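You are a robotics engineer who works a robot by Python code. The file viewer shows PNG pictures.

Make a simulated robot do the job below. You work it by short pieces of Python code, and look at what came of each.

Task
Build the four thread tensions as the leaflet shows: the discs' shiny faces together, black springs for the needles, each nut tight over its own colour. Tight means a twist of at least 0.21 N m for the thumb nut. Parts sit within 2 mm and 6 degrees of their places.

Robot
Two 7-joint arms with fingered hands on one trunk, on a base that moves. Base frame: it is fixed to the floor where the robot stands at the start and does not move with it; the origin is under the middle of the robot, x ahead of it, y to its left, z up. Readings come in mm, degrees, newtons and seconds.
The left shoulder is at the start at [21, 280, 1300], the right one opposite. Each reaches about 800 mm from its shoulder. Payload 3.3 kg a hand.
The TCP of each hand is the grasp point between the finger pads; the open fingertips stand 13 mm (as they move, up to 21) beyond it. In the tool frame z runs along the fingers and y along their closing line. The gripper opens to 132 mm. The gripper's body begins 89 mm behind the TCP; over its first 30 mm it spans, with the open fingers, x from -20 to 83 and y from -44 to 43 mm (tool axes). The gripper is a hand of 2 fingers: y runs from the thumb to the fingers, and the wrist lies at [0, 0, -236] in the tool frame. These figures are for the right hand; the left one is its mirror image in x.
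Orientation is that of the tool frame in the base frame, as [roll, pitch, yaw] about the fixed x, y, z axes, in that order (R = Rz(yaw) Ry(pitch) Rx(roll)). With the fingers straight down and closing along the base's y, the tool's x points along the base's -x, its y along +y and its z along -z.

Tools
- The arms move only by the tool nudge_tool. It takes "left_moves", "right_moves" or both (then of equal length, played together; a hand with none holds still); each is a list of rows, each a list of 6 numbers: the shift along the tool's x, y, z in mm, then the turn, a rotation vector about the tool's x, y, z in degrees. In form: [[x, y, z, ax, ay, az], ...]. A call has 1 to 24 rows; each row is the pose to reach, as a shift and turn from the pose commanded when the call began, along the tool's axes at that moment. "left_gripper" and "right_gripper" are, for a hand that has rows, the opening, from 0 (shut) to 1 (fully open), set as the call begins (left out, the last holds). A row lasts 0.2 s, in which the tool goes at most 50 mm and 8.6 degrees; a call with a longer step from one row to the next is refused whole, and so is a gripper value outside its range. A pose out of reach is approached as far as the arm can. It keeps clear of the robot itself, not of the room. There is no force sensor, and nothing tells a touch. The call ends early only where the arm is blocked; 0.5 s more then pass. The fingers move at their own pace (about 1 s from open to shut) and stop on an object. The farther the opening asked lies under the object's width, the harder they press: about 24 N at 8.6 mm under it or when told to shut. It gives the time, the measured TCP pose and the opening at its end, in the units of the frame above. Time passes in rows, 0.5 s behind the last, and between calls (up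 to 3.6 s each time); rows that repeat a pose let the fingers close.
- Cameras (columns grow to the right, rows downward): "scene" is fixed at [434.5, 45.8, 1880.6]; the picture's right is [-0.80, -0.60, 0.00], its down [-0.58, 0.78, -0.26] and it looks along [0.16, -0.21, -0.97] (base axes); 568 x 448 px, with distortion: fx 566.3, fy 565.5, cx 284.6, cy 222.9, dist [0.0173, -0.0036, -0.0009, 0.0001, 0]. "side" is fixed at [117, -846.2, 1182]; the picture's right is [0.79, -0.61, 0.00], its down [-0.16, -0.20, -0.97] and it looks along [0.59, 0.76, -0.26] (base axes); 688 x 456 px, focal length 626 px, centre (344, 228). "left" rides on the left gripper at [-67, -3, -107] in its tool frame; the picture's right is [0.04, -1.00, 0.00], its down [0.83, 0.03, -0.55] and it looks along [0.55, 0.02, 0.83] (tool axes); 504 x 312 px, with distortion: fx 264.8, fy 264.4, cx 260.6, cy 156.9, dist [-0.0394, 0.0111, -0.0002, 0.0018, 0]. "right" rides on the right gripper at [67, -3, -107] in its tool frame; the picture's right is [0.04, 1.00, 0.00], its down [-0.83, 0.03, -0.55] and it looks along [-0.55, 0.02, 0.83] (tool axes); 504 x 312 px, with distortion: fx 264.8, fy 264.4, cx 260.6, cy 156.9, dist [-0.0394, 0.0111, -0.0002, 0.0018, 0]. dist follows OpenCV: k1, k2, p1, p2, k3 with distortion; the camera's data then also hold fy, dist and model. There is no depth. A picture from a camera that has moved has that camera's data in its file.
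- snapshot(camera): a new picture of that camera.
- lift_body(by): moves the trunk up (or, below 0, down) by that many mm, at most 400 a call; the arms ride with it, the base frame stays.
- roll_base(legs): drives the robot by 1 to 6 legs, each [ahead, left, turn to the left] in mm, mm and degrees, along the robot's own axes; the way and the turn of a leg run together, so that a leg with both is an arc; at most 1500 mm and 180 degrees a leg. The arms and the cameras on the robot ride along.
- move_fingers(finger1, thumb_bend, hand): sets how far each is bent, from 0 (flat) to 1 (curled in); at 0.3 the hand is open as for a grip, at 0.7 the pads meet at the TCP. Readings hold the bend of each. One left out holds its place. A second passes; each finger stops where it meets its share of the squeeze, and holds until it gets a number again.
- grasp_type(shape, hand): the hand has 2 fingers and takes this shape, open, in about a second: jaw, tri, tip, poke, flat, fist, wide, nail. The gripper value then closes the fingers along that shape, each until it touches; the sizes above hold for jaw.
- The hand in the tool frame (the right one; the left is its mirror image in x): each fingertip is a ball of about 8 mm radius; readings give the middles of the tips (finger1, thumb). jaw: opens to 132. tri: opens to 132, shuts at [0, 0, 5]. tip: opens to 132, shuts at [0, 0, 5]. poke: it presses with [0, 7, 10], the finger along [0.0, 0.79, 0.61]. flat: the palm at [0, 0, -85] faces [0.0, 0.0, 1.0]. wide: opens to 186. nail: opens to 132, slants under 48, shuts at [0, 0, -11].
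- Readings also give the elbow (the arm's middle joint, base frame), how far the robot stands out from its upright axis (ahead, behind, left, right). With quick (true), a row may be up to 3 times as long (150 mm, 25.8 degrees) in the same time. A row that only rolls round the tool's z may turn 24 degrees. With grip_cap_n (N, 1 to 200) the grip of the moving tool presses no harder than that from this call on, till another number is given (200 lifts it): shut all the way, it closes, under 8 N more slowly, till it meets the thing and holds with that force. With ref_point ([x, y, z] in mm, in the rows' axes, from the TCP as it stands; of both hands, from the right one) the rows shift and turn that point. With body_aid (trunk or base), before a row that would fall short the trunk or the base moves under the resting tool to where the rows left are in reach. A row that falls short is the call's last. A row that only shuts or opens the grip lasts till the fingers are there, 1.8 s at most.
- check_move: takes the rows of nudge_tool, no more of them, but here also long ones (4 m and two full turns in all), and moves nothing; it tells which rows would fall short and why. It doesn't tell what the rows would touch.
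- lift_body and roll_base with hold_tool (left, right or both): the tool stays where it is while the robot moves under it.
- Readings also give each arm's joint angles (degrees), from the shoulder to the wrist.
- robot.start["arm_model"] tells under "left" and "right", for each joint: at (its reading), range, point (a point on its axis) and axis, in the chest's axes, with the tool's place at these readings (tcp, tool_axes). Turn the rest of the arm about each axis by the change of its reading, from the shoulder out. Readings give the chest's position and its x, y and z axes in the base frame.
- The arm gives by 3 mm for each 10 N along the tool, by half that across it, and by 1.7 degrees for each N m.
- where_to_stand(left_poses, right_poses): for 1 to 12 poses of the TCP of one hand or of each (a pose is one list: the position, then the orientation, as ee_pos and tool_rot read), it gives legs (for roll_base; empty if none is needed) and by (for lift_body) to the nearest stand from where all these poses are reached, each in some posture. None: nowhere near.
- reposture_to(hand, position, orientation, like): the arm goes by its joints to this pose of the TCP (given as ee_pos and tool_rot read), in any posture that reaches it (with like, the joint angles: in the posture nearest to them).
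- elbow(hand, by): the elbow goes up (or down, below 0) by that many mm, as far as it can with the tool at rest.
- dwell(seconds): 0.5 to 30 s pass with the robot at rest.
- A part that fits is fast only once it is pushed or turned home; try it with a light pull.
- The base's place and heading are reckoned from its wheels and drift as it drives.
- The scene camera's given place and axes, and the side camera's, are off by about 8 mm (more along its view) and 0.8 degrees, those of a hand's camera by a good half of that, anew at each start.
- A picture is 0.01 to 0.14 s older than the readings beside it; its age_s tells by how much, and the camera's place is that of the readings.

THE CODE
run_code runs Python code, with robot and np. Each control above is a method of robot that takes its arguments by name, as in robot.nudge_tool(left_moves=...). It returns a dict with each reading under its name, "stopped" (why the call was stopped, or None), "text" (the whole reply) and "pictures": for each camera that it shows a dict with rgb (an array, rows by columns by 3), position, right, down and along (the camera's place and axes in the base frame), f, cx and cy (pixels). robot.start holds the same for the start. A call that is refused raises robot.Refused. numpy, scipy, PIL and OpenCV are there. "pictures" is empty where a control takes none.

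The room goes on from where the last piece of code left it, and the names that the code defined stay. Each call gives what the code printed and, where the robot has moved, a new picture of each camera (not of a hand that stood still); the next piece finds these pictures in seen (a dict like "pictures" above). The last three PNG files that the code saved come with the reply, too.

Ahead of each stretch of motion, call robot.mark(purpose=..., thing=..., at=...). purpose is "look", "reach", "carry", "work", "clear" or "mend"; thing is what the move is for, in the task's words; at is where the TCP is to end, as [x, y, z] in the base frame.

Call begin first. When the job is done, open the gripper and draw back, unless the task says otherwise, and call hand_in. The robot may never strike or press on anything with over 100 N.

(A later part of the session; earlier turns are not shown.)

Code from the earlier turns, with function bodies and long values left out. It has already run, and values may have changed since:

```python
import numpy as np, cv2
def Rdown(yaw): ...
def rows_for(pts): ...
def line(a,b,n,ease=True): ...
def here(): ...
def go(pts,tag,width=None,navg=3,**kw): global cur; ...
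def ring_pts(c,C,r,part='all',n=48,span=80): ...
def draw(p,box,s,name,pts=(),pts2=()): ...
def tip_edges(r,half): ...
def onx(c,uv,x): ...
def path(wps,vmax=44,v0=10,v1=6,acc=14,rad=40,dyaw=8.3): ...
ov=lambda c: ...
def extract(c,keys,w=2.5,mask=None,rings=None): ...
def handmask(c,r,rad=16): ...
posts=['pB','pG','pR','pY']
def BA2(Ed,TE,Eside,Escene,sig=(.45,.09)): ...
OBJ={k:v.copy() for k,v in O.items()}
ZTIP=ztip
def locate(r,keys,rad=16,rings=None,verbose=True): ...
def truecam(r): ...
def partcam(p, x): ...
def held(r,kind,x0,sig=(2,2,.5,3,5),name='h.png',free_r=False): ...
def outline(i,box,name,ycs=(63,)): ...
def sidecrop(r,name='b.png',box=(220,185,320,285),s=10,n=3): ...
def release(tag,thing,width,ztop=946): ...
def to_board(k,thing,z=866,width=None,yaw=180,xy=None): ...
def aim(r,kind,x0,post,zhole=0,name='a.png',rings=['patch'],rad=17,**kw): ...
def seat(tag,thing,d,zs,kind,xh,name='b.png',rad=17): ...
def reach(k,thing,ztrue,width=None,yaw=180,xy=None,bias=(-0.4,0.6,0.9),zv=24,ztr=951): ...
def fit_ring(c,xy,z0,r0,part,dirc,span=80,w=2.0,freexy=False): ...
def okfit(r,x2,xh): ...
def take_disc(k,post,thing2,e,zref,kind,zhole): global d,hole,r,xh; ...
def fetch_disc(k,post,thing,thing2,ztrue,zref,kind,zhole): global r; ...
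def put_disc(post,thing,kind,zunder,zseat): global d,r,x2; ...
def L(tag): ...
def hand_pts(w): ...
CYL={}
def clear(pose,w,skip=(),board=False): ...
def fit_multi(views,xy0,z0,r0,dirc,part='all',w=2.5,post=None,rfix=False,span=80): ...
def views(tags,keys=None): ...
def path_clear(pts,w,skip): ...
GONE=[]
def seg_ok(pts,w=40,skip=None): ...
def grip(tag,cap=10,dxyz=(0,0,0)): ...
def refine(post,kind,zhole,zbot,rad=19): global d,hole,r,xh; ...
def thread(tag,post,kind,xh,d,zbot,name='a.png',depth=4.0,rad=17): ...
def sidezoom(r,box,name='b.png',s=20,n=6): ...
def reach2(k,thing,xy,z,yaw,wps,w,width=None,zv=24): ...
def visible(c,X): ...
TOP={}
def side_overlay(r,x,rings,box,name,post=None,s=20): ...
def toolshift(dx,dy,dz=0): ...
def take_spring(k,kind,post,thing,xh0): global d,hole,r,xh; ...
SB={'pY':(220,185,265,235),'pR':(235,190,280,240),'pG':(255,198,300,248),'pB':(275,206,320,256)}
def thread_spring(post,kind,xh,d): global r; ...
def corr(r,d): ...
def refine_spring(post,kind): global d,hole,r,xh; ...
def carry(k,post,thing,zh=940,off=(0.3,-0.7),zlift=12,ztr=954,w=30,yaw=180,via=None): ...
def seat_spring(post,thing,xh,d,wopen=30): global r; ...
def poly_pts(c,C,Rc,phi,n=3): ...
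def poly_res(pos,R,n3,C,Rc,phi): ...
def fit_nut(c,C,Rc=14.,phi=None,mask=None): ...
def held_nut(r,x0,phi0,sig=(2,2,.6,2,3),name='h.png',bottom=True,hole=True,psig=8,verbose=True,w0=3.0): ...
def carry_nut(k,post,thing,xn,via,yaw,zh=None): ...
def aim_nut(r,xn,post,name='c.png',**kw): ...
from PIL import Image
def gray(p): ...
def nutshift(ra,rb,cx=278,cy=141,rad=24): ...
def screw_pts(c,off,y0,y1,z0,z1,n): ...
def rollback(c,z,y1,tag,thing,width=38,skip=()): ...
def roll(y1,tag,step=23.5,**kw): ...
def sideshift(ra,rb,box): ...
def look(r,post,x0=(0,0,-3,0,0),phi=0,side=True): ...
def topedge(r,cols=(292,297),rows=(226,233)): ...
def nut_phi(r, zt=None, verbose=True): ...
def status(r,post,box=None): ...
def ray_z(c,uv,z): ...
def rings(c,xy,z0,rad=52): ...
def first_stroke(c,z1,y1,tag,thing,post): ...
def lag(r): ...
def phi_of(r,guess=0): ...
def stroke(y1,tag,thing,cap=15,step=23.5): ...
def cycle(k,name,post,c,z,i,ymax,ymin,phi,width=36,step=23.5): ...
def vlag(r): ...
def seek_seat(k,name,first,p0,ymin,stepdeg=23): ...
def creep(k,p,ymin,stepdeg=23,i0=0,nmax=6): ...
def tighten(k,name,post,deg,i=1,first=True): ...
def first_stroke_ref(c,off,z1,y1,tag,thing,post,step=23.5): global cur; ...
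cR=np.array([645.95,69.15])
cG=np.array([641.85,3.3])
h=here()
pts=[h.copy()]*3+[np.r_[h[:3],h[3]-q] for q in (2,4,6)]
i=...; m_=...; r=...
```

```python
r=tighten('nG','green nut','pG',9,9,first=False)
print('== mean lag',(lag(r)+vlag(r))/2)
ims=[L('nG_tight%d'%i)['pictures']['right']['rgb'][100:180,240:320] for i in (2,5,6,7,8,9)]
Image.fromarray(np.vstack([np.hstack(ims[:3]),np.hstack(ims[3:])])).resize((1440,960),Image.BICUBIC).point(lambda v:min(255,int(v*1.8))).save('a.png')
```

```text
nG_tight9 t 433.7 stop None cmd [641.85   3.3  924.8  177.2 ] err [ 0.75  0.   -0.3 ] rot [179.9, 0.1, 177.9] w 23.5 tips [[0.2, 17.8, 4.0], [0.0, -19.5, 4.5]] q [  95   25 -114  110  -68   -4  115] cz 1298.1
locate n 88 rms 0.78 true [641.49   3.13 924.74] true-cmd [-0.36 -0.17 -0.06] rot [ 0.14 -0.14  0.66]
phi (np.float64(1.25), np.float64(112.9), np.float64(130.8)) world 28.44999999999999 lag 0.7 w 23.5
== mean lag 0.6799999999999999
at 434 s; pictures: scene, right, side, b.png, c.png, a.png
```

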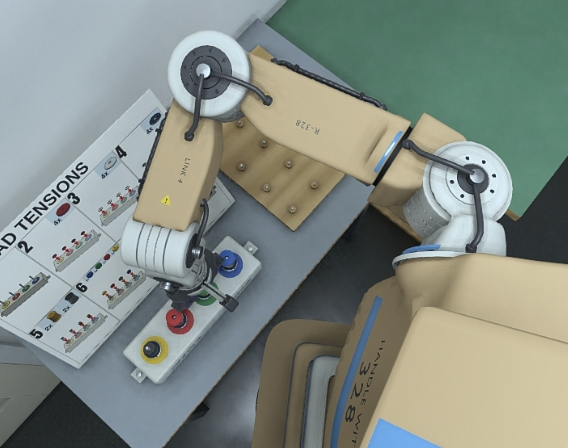

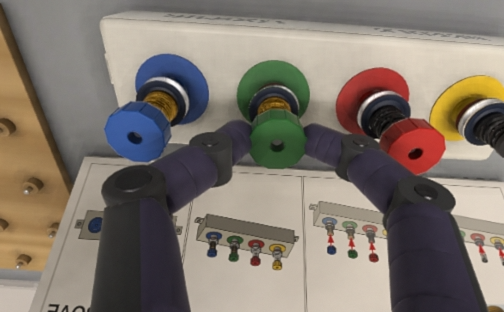

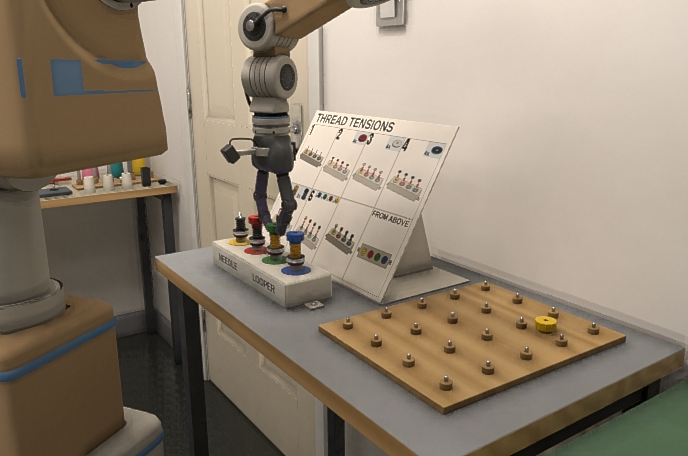

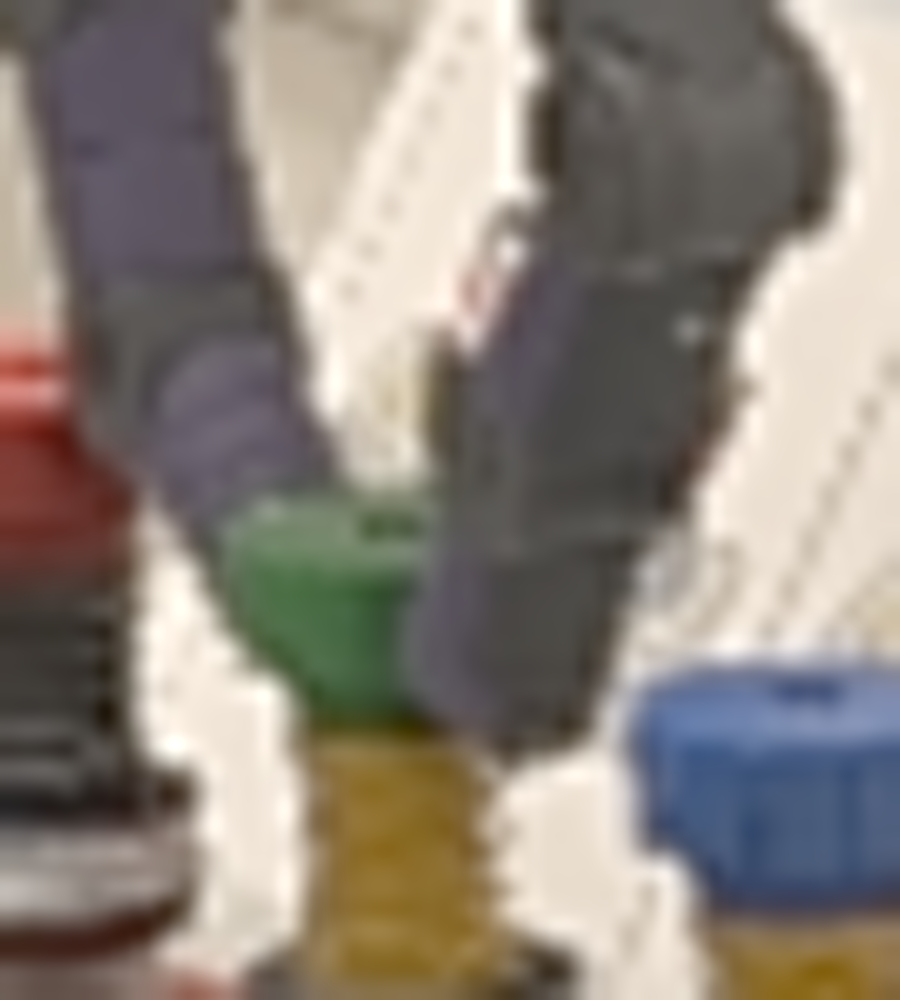

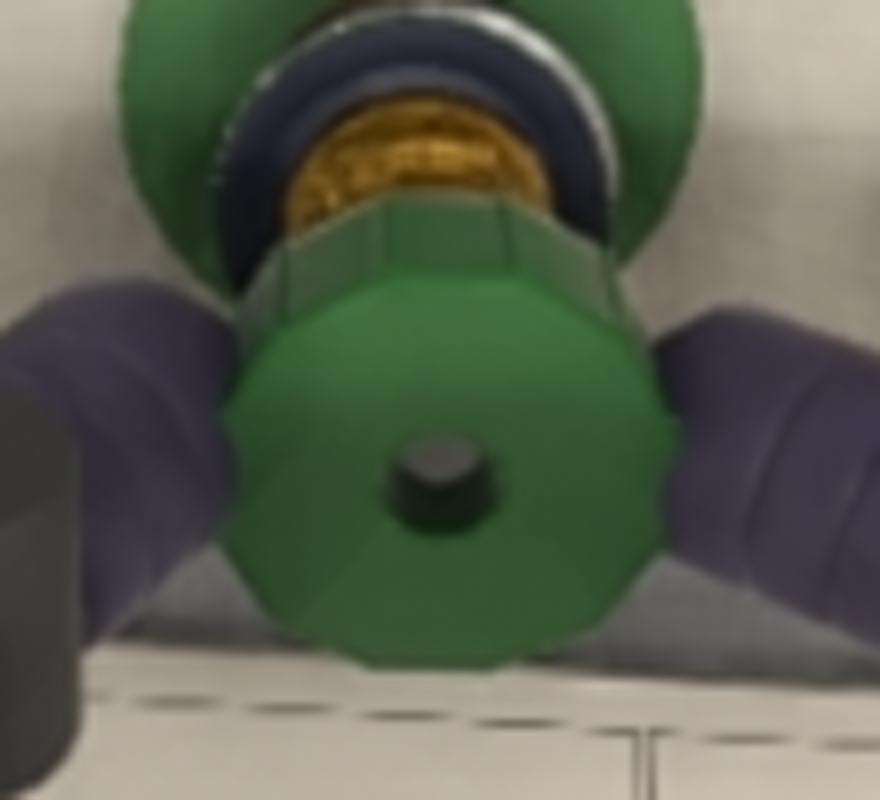

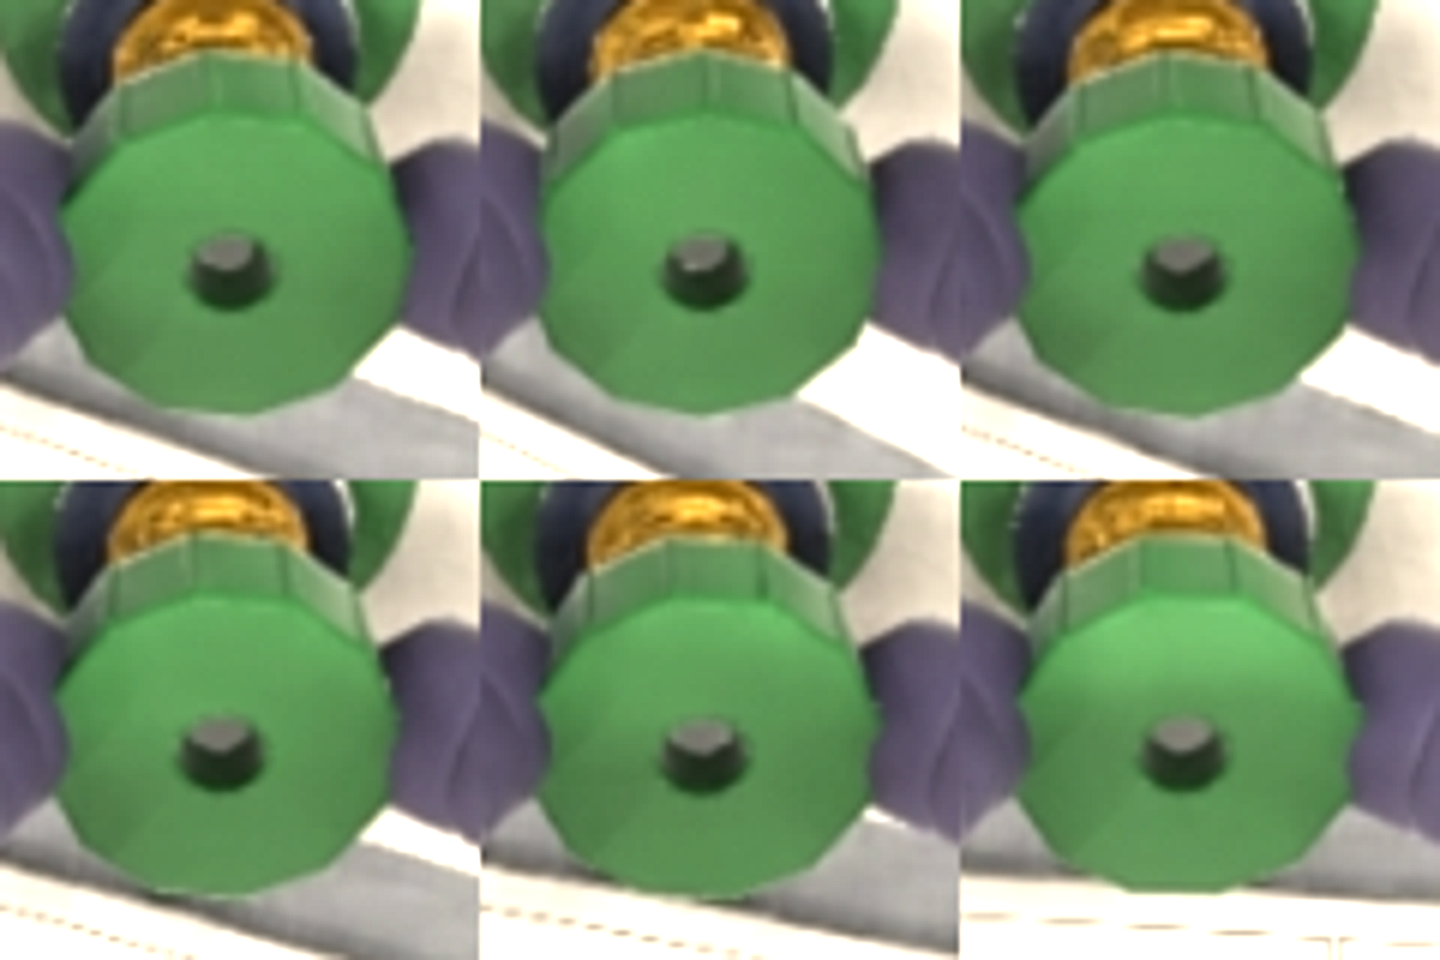

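```python
r=release('rel_nG2','green nut',36,ztop=950)
print('free lag',lag(r),vlag(r))
GONE.append('nY')
x,y=TOP['nY'][:2]+[0.7,0.3]
r=reach2('nY','yellow nut',(x,y),846.0,291.5,[[644,-40,962,188],[668,-140,958,216],[765,-345,925,274],[x-5,y+5,893,291.5]],39,width=39)
xy_=held_nut(r,[0,0,1.0,0,0],0,sig=(2,2,.4,.3,.3),name='c.png',w0=4)
print(nut_phi(r,0.8))
```

```text
rel_nG2 t 435.6 stop None cmd [641.85   3.3  950.   177.2 ] err [-0.75  0.    0.1 ] rot [179.9, 0.1, 177.2] w 37.1 tips [[-0.6, 25.4, 4.4], [-0.2, -25.6, 3.6]] q [  98   26 -112  112  -70    0  117] cz 1298.1
free lag 0.0 -0.13
clearance (10.8, 'peg2', (np.float64(817.0), np.float64(-399.0), np.float64(846.0), np.float64(292.0)))
at_nY t 440.6 stop None cmd [ 816.86 -398.78  846.    291.5 ] err [-2.06 -1.12 -0.7 ] rot [179.7, 0.0, -68.6] w 40.8 tips [[0.1, 28.4, 4.0], [0.2, -28.1, 4.4]] q [  85   70 -128   61  -50   17  -83] cz 1291.1
nut in hand [ 0.13 -0.58 -0.26  0.01  0.54 -0.93] rms 0.77 [-0.09, 0.22, 0.21]
(np.float64(-4.25), np.float64(24.3), np.float64(91.2))
at 441 s; pictures: scene, right, side, c.png
```

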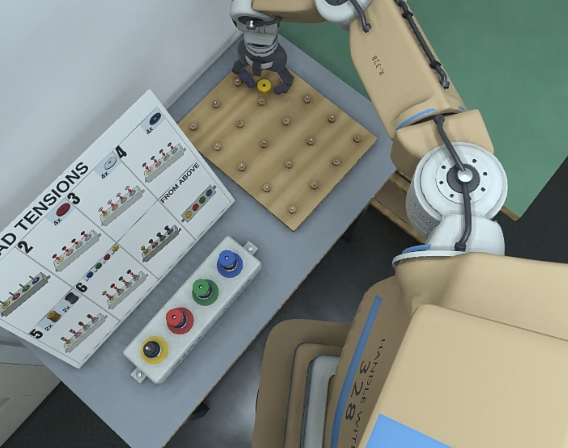

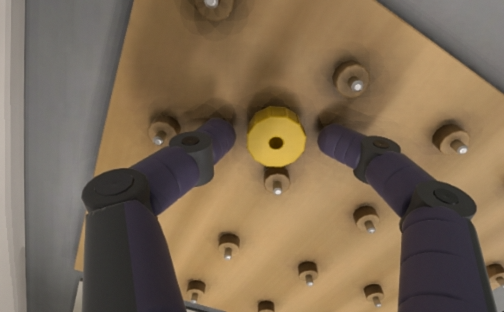

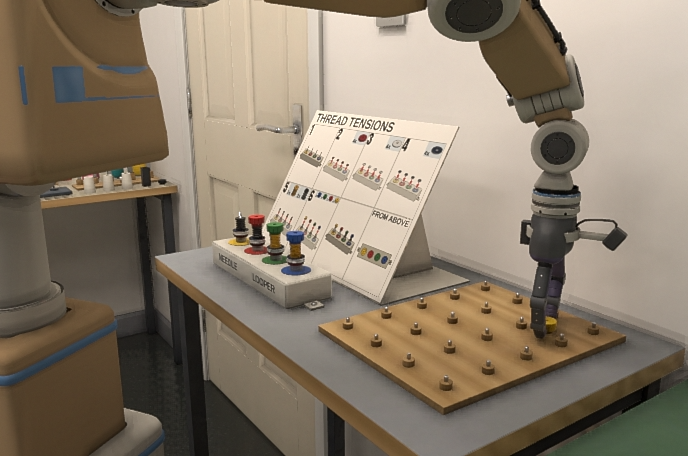

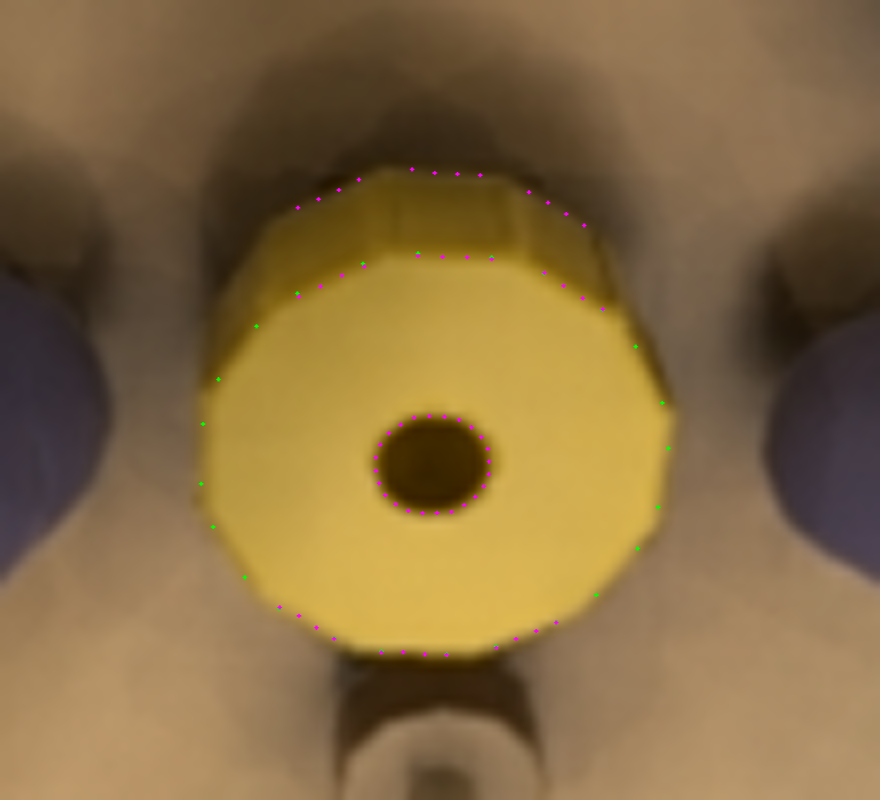

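```python
h=here();h[:3]+=toolshift(0.5,-0.1,0.6);h[3]-=1
robot.mark(purpose='reach',thing='yellow nut',at=list(h[:3]))
r=go([h,h,h,h],'grip_nY',width=0,grip_cap_n=15,navg=5)
xy_=held_nut(r,[0,0.3,-1.5,0,0],0,sig=(1.5,1.5,.4,1,1.5),name='c.png')
print(nut_phi(r,-2))
```

```text
grip_nY t 441.8 stop None cmd [ 817.13 -399.21  846.6   290.5 ] err [-1.83 -0.79 -0.4 ] rot [-179.9, 0.2, -69.3] w 23.2 tips [[-0.2, 19.9, 4.3], [0.3, -19.3, 4.1]] q [  85   70 -128   61  -50   17  -82] cz 1291.1
nut in hand [ 0.32  0.97 -0.66  0.33  2.16  1.82] rms 0.68 [-0.07, -0.06, 0.22]
(np.float64(3.0), np.float64(31.7), np.float64(84.6))
at 442 s; pictures: scene, right, side, c.png
```

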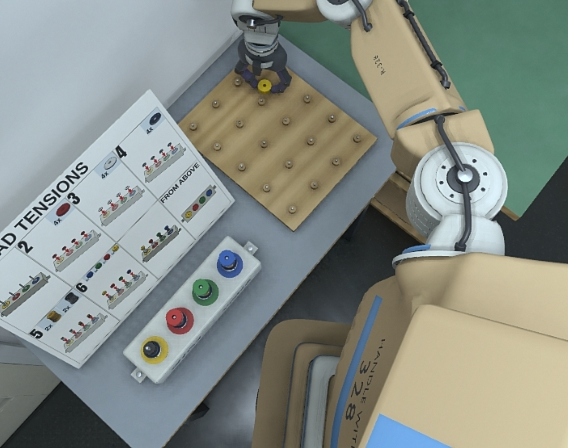

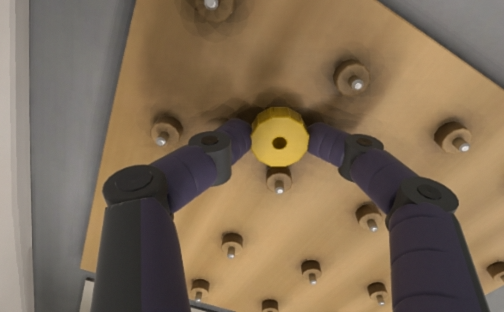

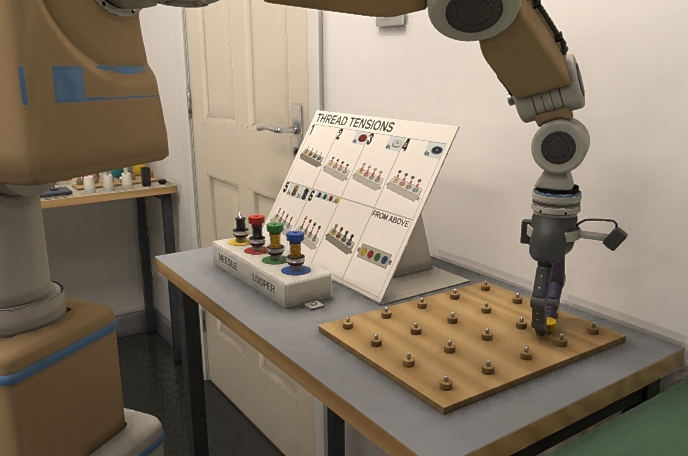

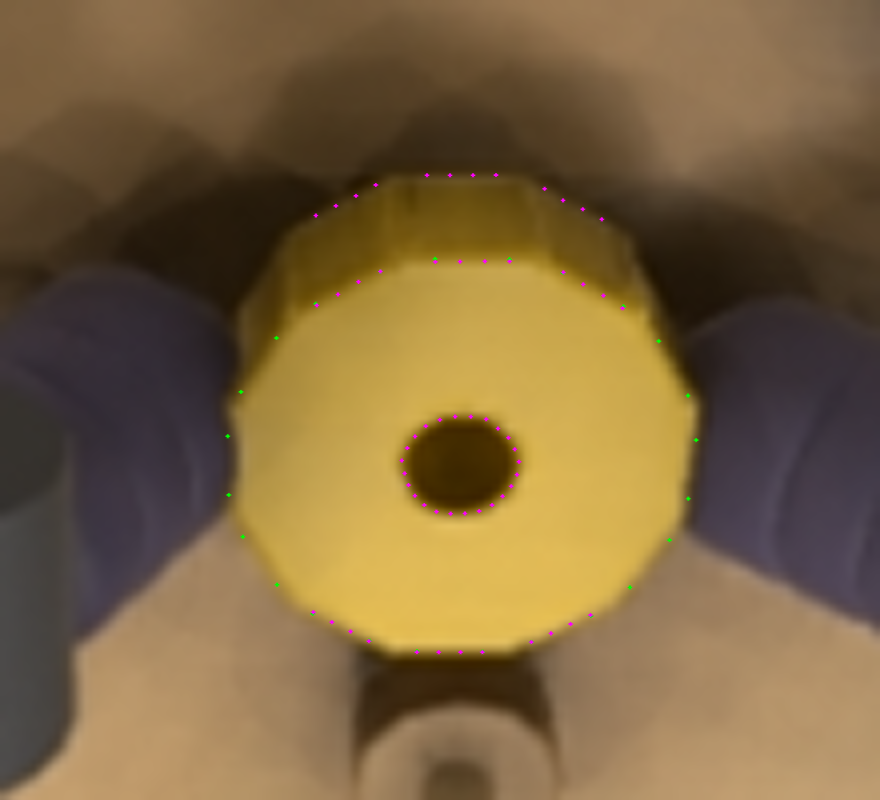

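```python
xy_=np.array([0.3,0.7,-0.3,0,0,1.8])
h=here();yaw=447;zh=ZTIP+16+xy_[2]+4.5
x,y=OBJ['pY']-(Rdown(yaw)@np.r_[xy_[:2],0])[:2]+[0.3,0.2]
pts=path([[h[0]-0.5,h[1]+0.5,h[2]+28,h[3]+3],[790,-360,915,308],[710,-215,955,345],[650,-50,976,392],[649,110,966,440],[x,y,zh,yaw]],v0=6,v1=10,dyaw=8.5,vmax=46)
print(len(pts));seg_ok(pts,28,['pY'])
robot.mark(purpose='carry',thing='yellow nut',at=[x,y,zh])
r=go(pts,'hov_pY_nY',navg=6)
xy1,d=aim_nut(r,np.array([0.3,0.7,-1.0,0,1,1.8]),'pY')
side_overlay(r,np.r_[xy1[:3],0,0,0],[(0,14),(-11,14),(-16,9)],SB['pY'],'b.png','pY')
print(nutshift(L('grip_nY'),r))
```

```text
22
clearance (14.9, 'peg1', (np.float64(817.0), np.float64(-399.0), np.float64(849.0), np.float64(291.0)))
hov_pY_nY t 447.3 stop None cmd [648.72 134.84 942.77 447.  ] err [1.08 0.56 1.23] rot [-180.0, -0.1, 87.1] w 23.1 tips [[0.0, 18.1, 5.2], [0.1, -18.0, 4.1]] q [ 102   -1 -121   79  -61   16 -156] cz 1289.4
locate n 68 rms 0.90 true [648.06 135.06 943.59] true-cmd [-0.66  0.22  0.82] rot [-0.09  0.05  0.1 ]
nut in hand [ 0.43  0.52 -1.21  0.73 -0.03  2.11] rms 0.59 [0.05, -0.0, -0.0]
nut top [648.6  135.47 944.8 ] bottom [648.38 135.44 928.8 ] correction [ 0.75 -0.54]
[-0.71  0.5   0.52  0.47  1.17]
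at 447 s; pictures: scene, right, side, c.png, b.png
```

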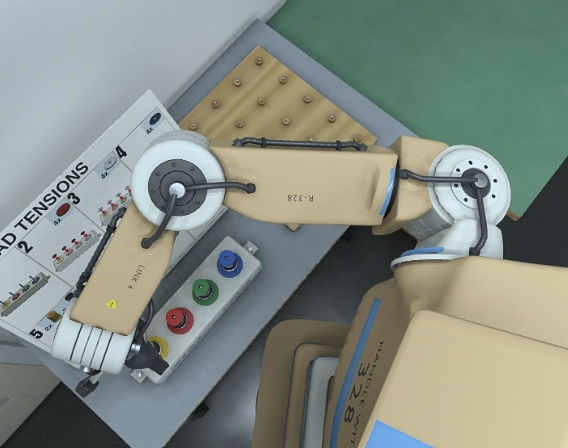

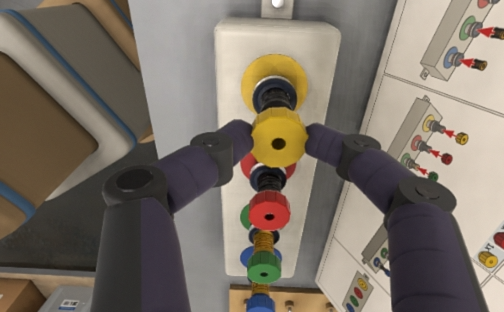

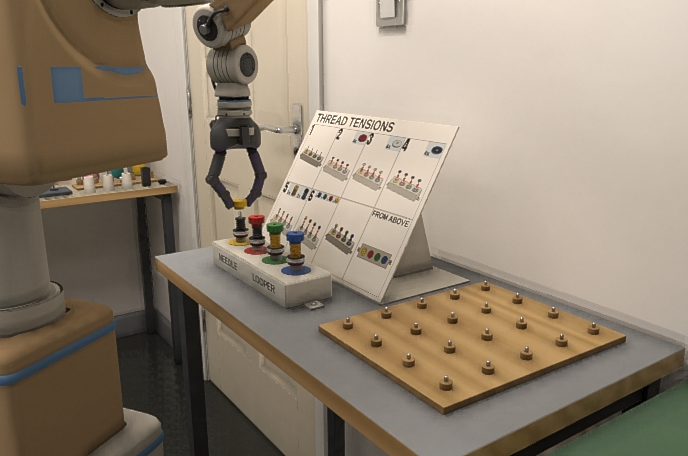

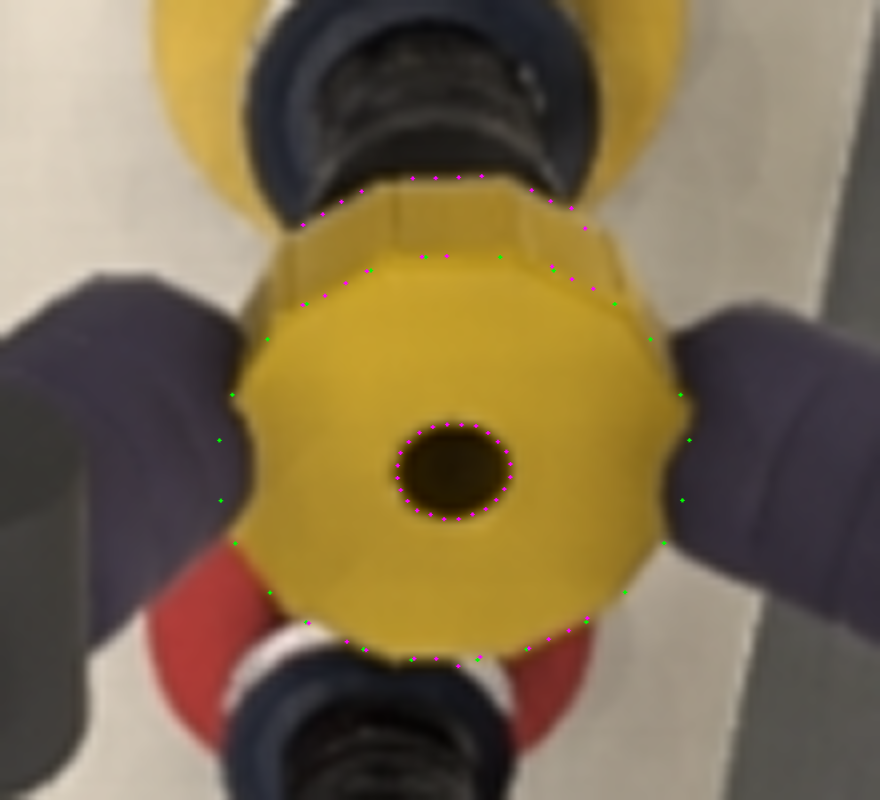

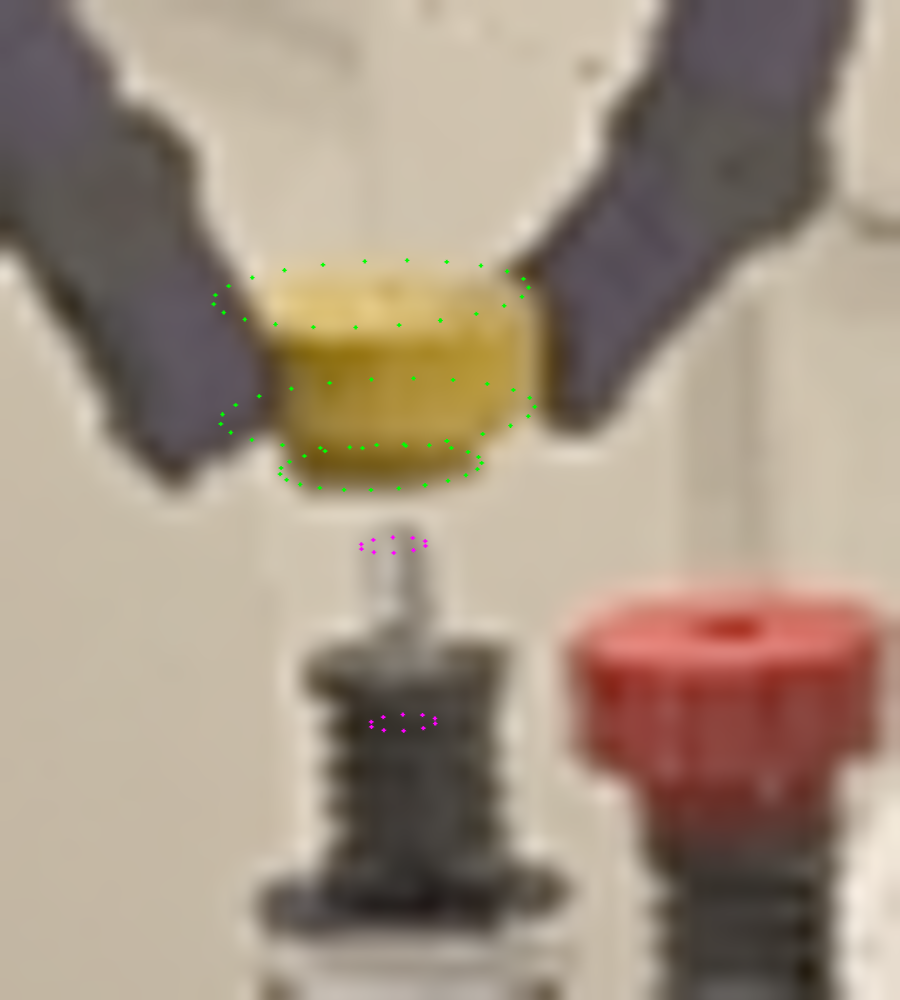

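```python
xy_=np.array([-0.05,0.52,-0.45,0,0,2])
h=here();t=h.copy();t[:2]+=[0.55,0.05];t[2]=938.6
r=go(line(h,t,3),'tip_nY',navg=6)
tp,tR=locate(r,posts,rings=['patch'],rad=20)
print('nut',tp+tR@xy_[:3],'post',OBJ['pY'],nutshift(L('hov_pY_nY'),r))
side_overlay(r,xy_,[(0,14),(-11,14),(-16,9)],SB['pY'],'b.png','pY')
c=truecam(r)
draw(r['pictures']['right'],(202,20,342,310),4,'c.png',[ring_pts(c,np.r_[OBJ[k],z],rad,n=30)[0] for k,z,rad in (('pY',910.5,10),('pG',927.3,3.27),('pR',927.3,3.27),('pG',927.3,13.8),('pR',927.3,13.8))],[e[4] for e in r['E']])
```

```text
tip_nY t 448.2 stop None cmd [649.27 134.89 938.6  447.  ] err [-0.07 -0.09  0.4 ] rot [-180.0, -0.1, 87.1] w 23.1 tips [[0.0, 18.1, 5.2], [0.1, -18.0, 4.1]] q [ 101   -1 -122   79  -60   16 -156] cz 1289.4
locate n 71 rms 0.94 true [648.74 134.93 939.33] true-cmd [-0.53  0.04  0.73] rot [-0.03  0.11  0.1 ]
nut [649.26 134.86 939.78] post [649.13 134.9 ] [ 0.    0.05 -0.18  0.25  1.03]
at 448 s; pictures: scene, right, side, b.png, c.png
```

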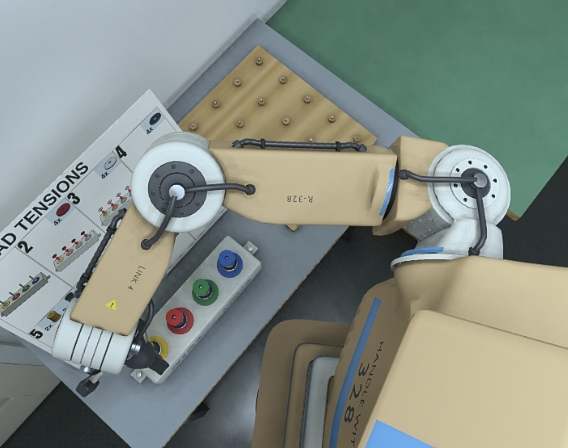

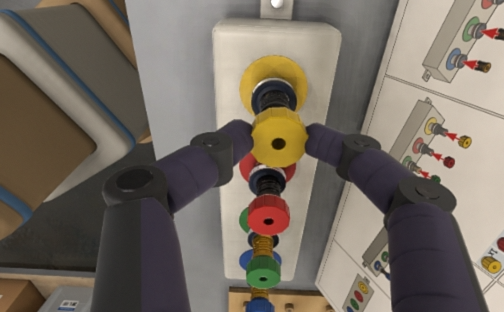

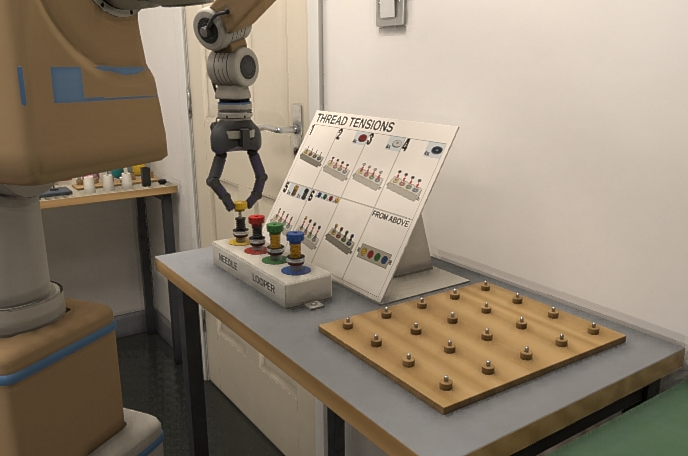

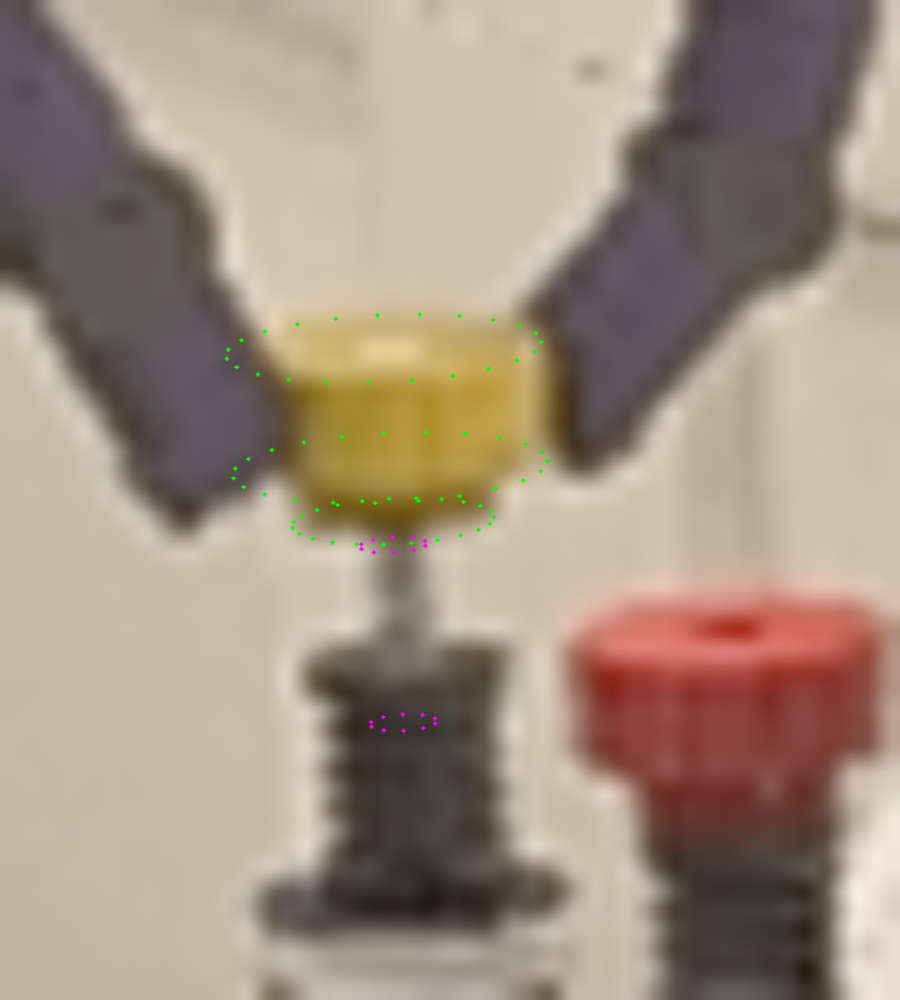

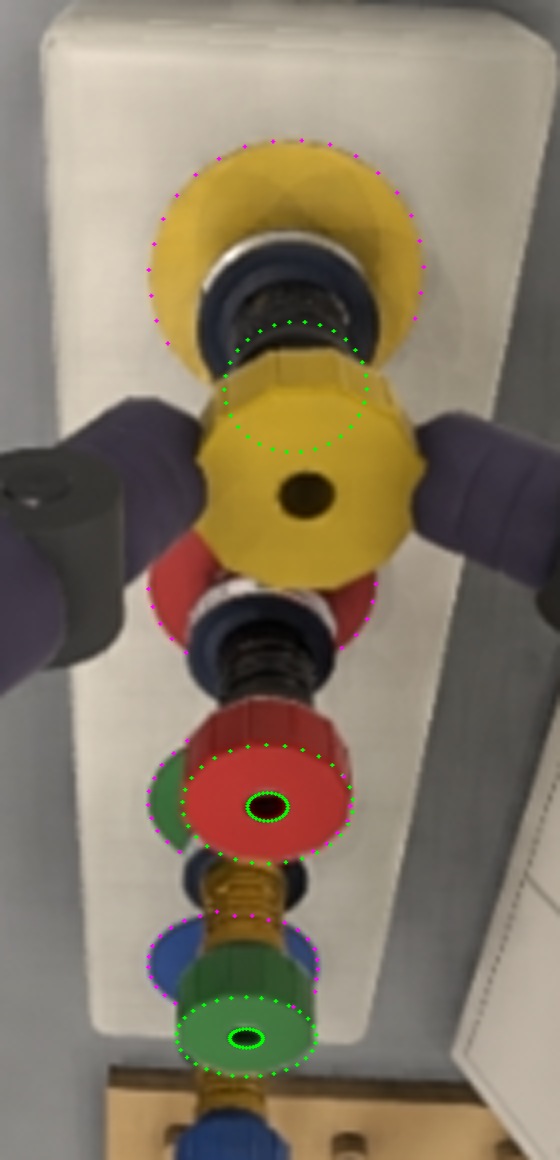

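```python
h=here();t=h.copy();t[2]=928.5;t[0]-=0.05
robot.mark(purpose='carry',thing='yellow nut down to the thread of the yellow post',at=list(t[:3]))
r=go(line(h,t,7),'on_nY',navg=6)
tp,tR=locate(r,posts,rings=['patch'],rad=20)
print('nut',tp+tR@xy_[:3],'post',OBJ['pY'],nutshift(L('tip_nY'),r),nut_phi(r,-1))
side_overlay(r,xy_,[(0,14),(-11,14),(-16,9)],SB['pY'],'b.png','pY')
draw(r['pictures']['right'],(222,85,332,185),8,'c.png')
print(r['text'][-330:])
for y1 in (125,120,116):
    print(y1,robot.check_move(right_moves=rows_for([np.r_[t[:3],yw] for yw in np.linspace(430,y1,14)]))['text'][:150])
```

```text
on_nY t 449.9 stop None cmd [649.22 134.89 928.5  447.  ] err [-0.02  0.61  0.5 ] rot [-180.0, -0.1, 87.1] w 23.2 tips [[0.0, 18.1, 5.2], [0.1, -18.0, 4.1]] q [ 100   -1 -122   78  -60   16 -157] cz 1289.4
locate n 69 rms 0.74 true [648.59 134.65 929.82] true-cmd [-0.63 -0.24  1.32] rot [-0.24  0.05  0.11]
nut [649.11 134.58 930.27] post [649.13 134.9 ] [-0.    0.06  0.19 -0.12  1.01] (np.float64(5.5), np.float64(127.3), np.float64(167.2))
1325.3]
right joints allow a turn about the tool's z of: [340.0, -30.0]
trunk travel left (down, up): [-574.0, 187.0]
robot x, y, heading: [242.6, 7.3, 29.8]
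stands out: [471.0, 287.0, 493.0, 341.0]
chest position: [249.3, 11.0, 1289.4]
chest axes: [[0.8678, 0.4968, -0.0111], [-0.4969, 0.8678, -0.0007], [0.0093, 0.0061, 0.9999]]
125 every row is in reach
right fingertips at the last pose, as now bent (base frame): [[664.0, 145.0, 923.0], [634.0, 125.0, 924.0]]
120 every row is in reach
right fingertips at the last pose, as now bent (base frame): [[665.0, 144.0, 923.0], [634.0, 126.0, 924.0]]
116 every row is in reach
right fingertips at the last pose, as now bent (base frame): [[665.0, 143.0, 923.0], [633.0, 127.0, 924.0]]
at 450 s; pictures: scene, right, side, b.png, c.png
```

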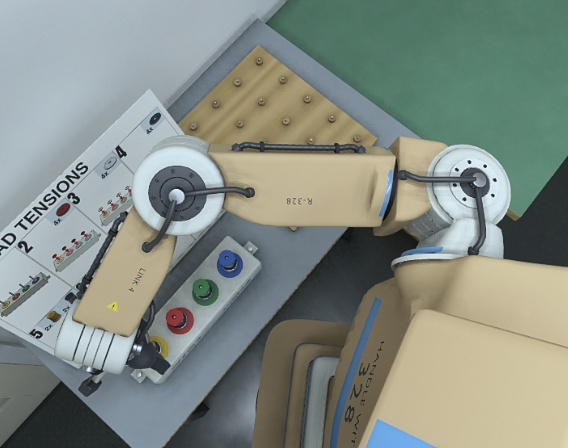

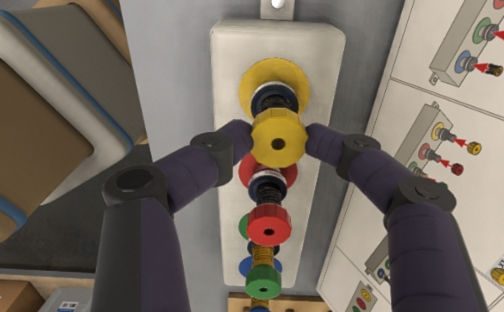

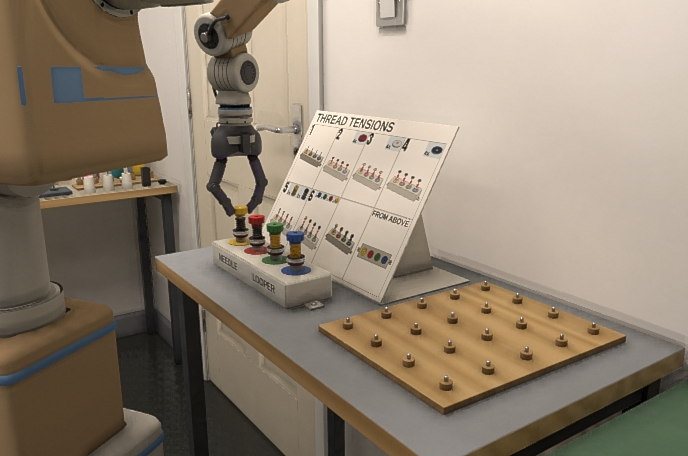

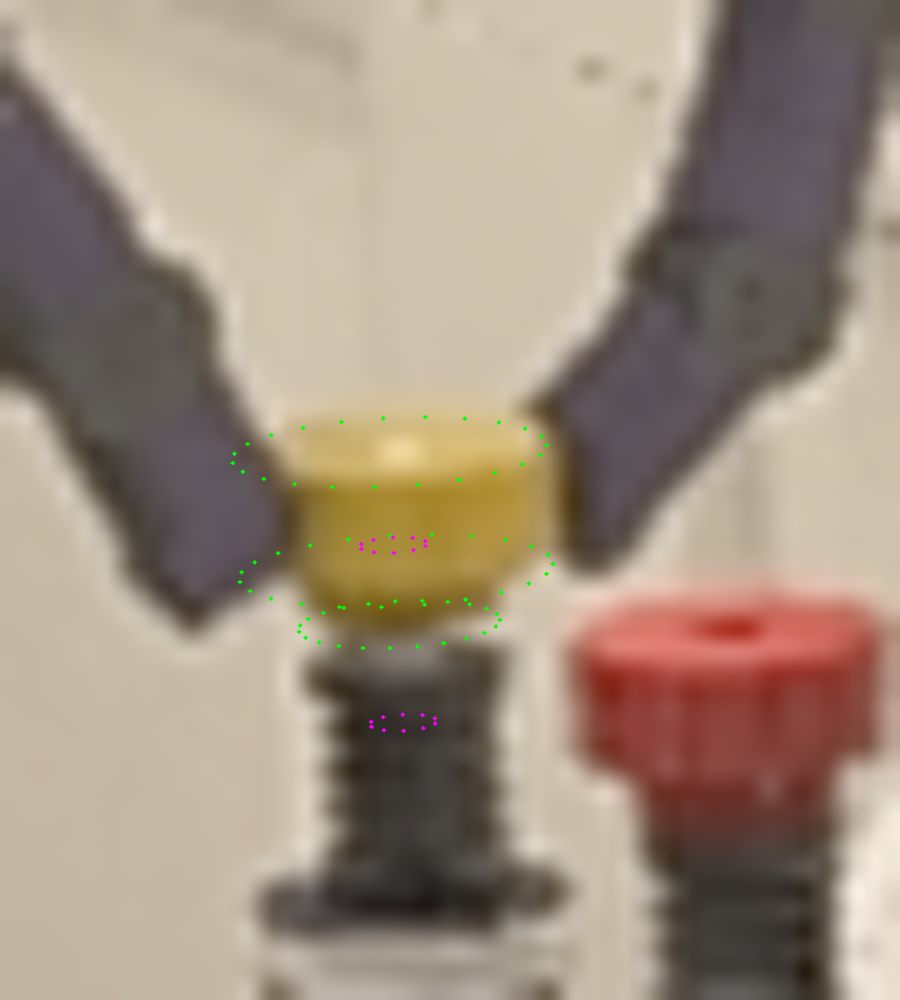

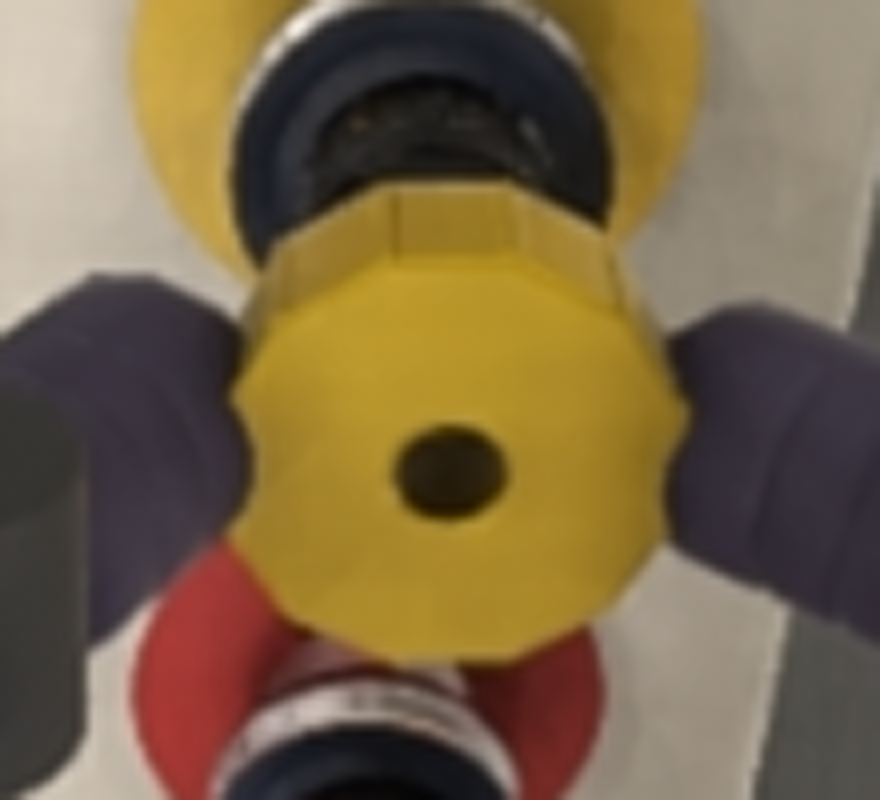

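```python
cY=np.array([649.65,134.95])
r=first_stroke_ref(cY,[0.1,0.45],927.4,122,'nY_turn1','screw the yellow nut down','pY')
status(r,'pY');print(nutshift(L('on_nY'),r))
```

```text
clearance (11.3, 'pR', (np.float64(650.0), np.float64(135.0), np.float64(927.0), np.float64(356.0)))
nY_turn1 453.9 None [649.32 134.63 927.4  122.  ] [-0.02  1.27  1.4 ] [179.9, 0.0, 121.7] 23.9 [91.8, 1.3, -108.0, 72.9, -73.0, 6.3, 160.5]
locate n 25 rms 0.53 true [649.21 134.44 928.44] true-cmd [-0.11 -0.19  1.04] rot [-0.04 -0.05 -0.23]
phi (np.float64(7.0), np.float64(81.1), np.float64(124.9)) world 9.0 lag -0.3 w 23.9
[-0.03  0.16 -8.79  0.16  1.02]
at 454 s; pictures: scene, right, side, b.png, c.png
```

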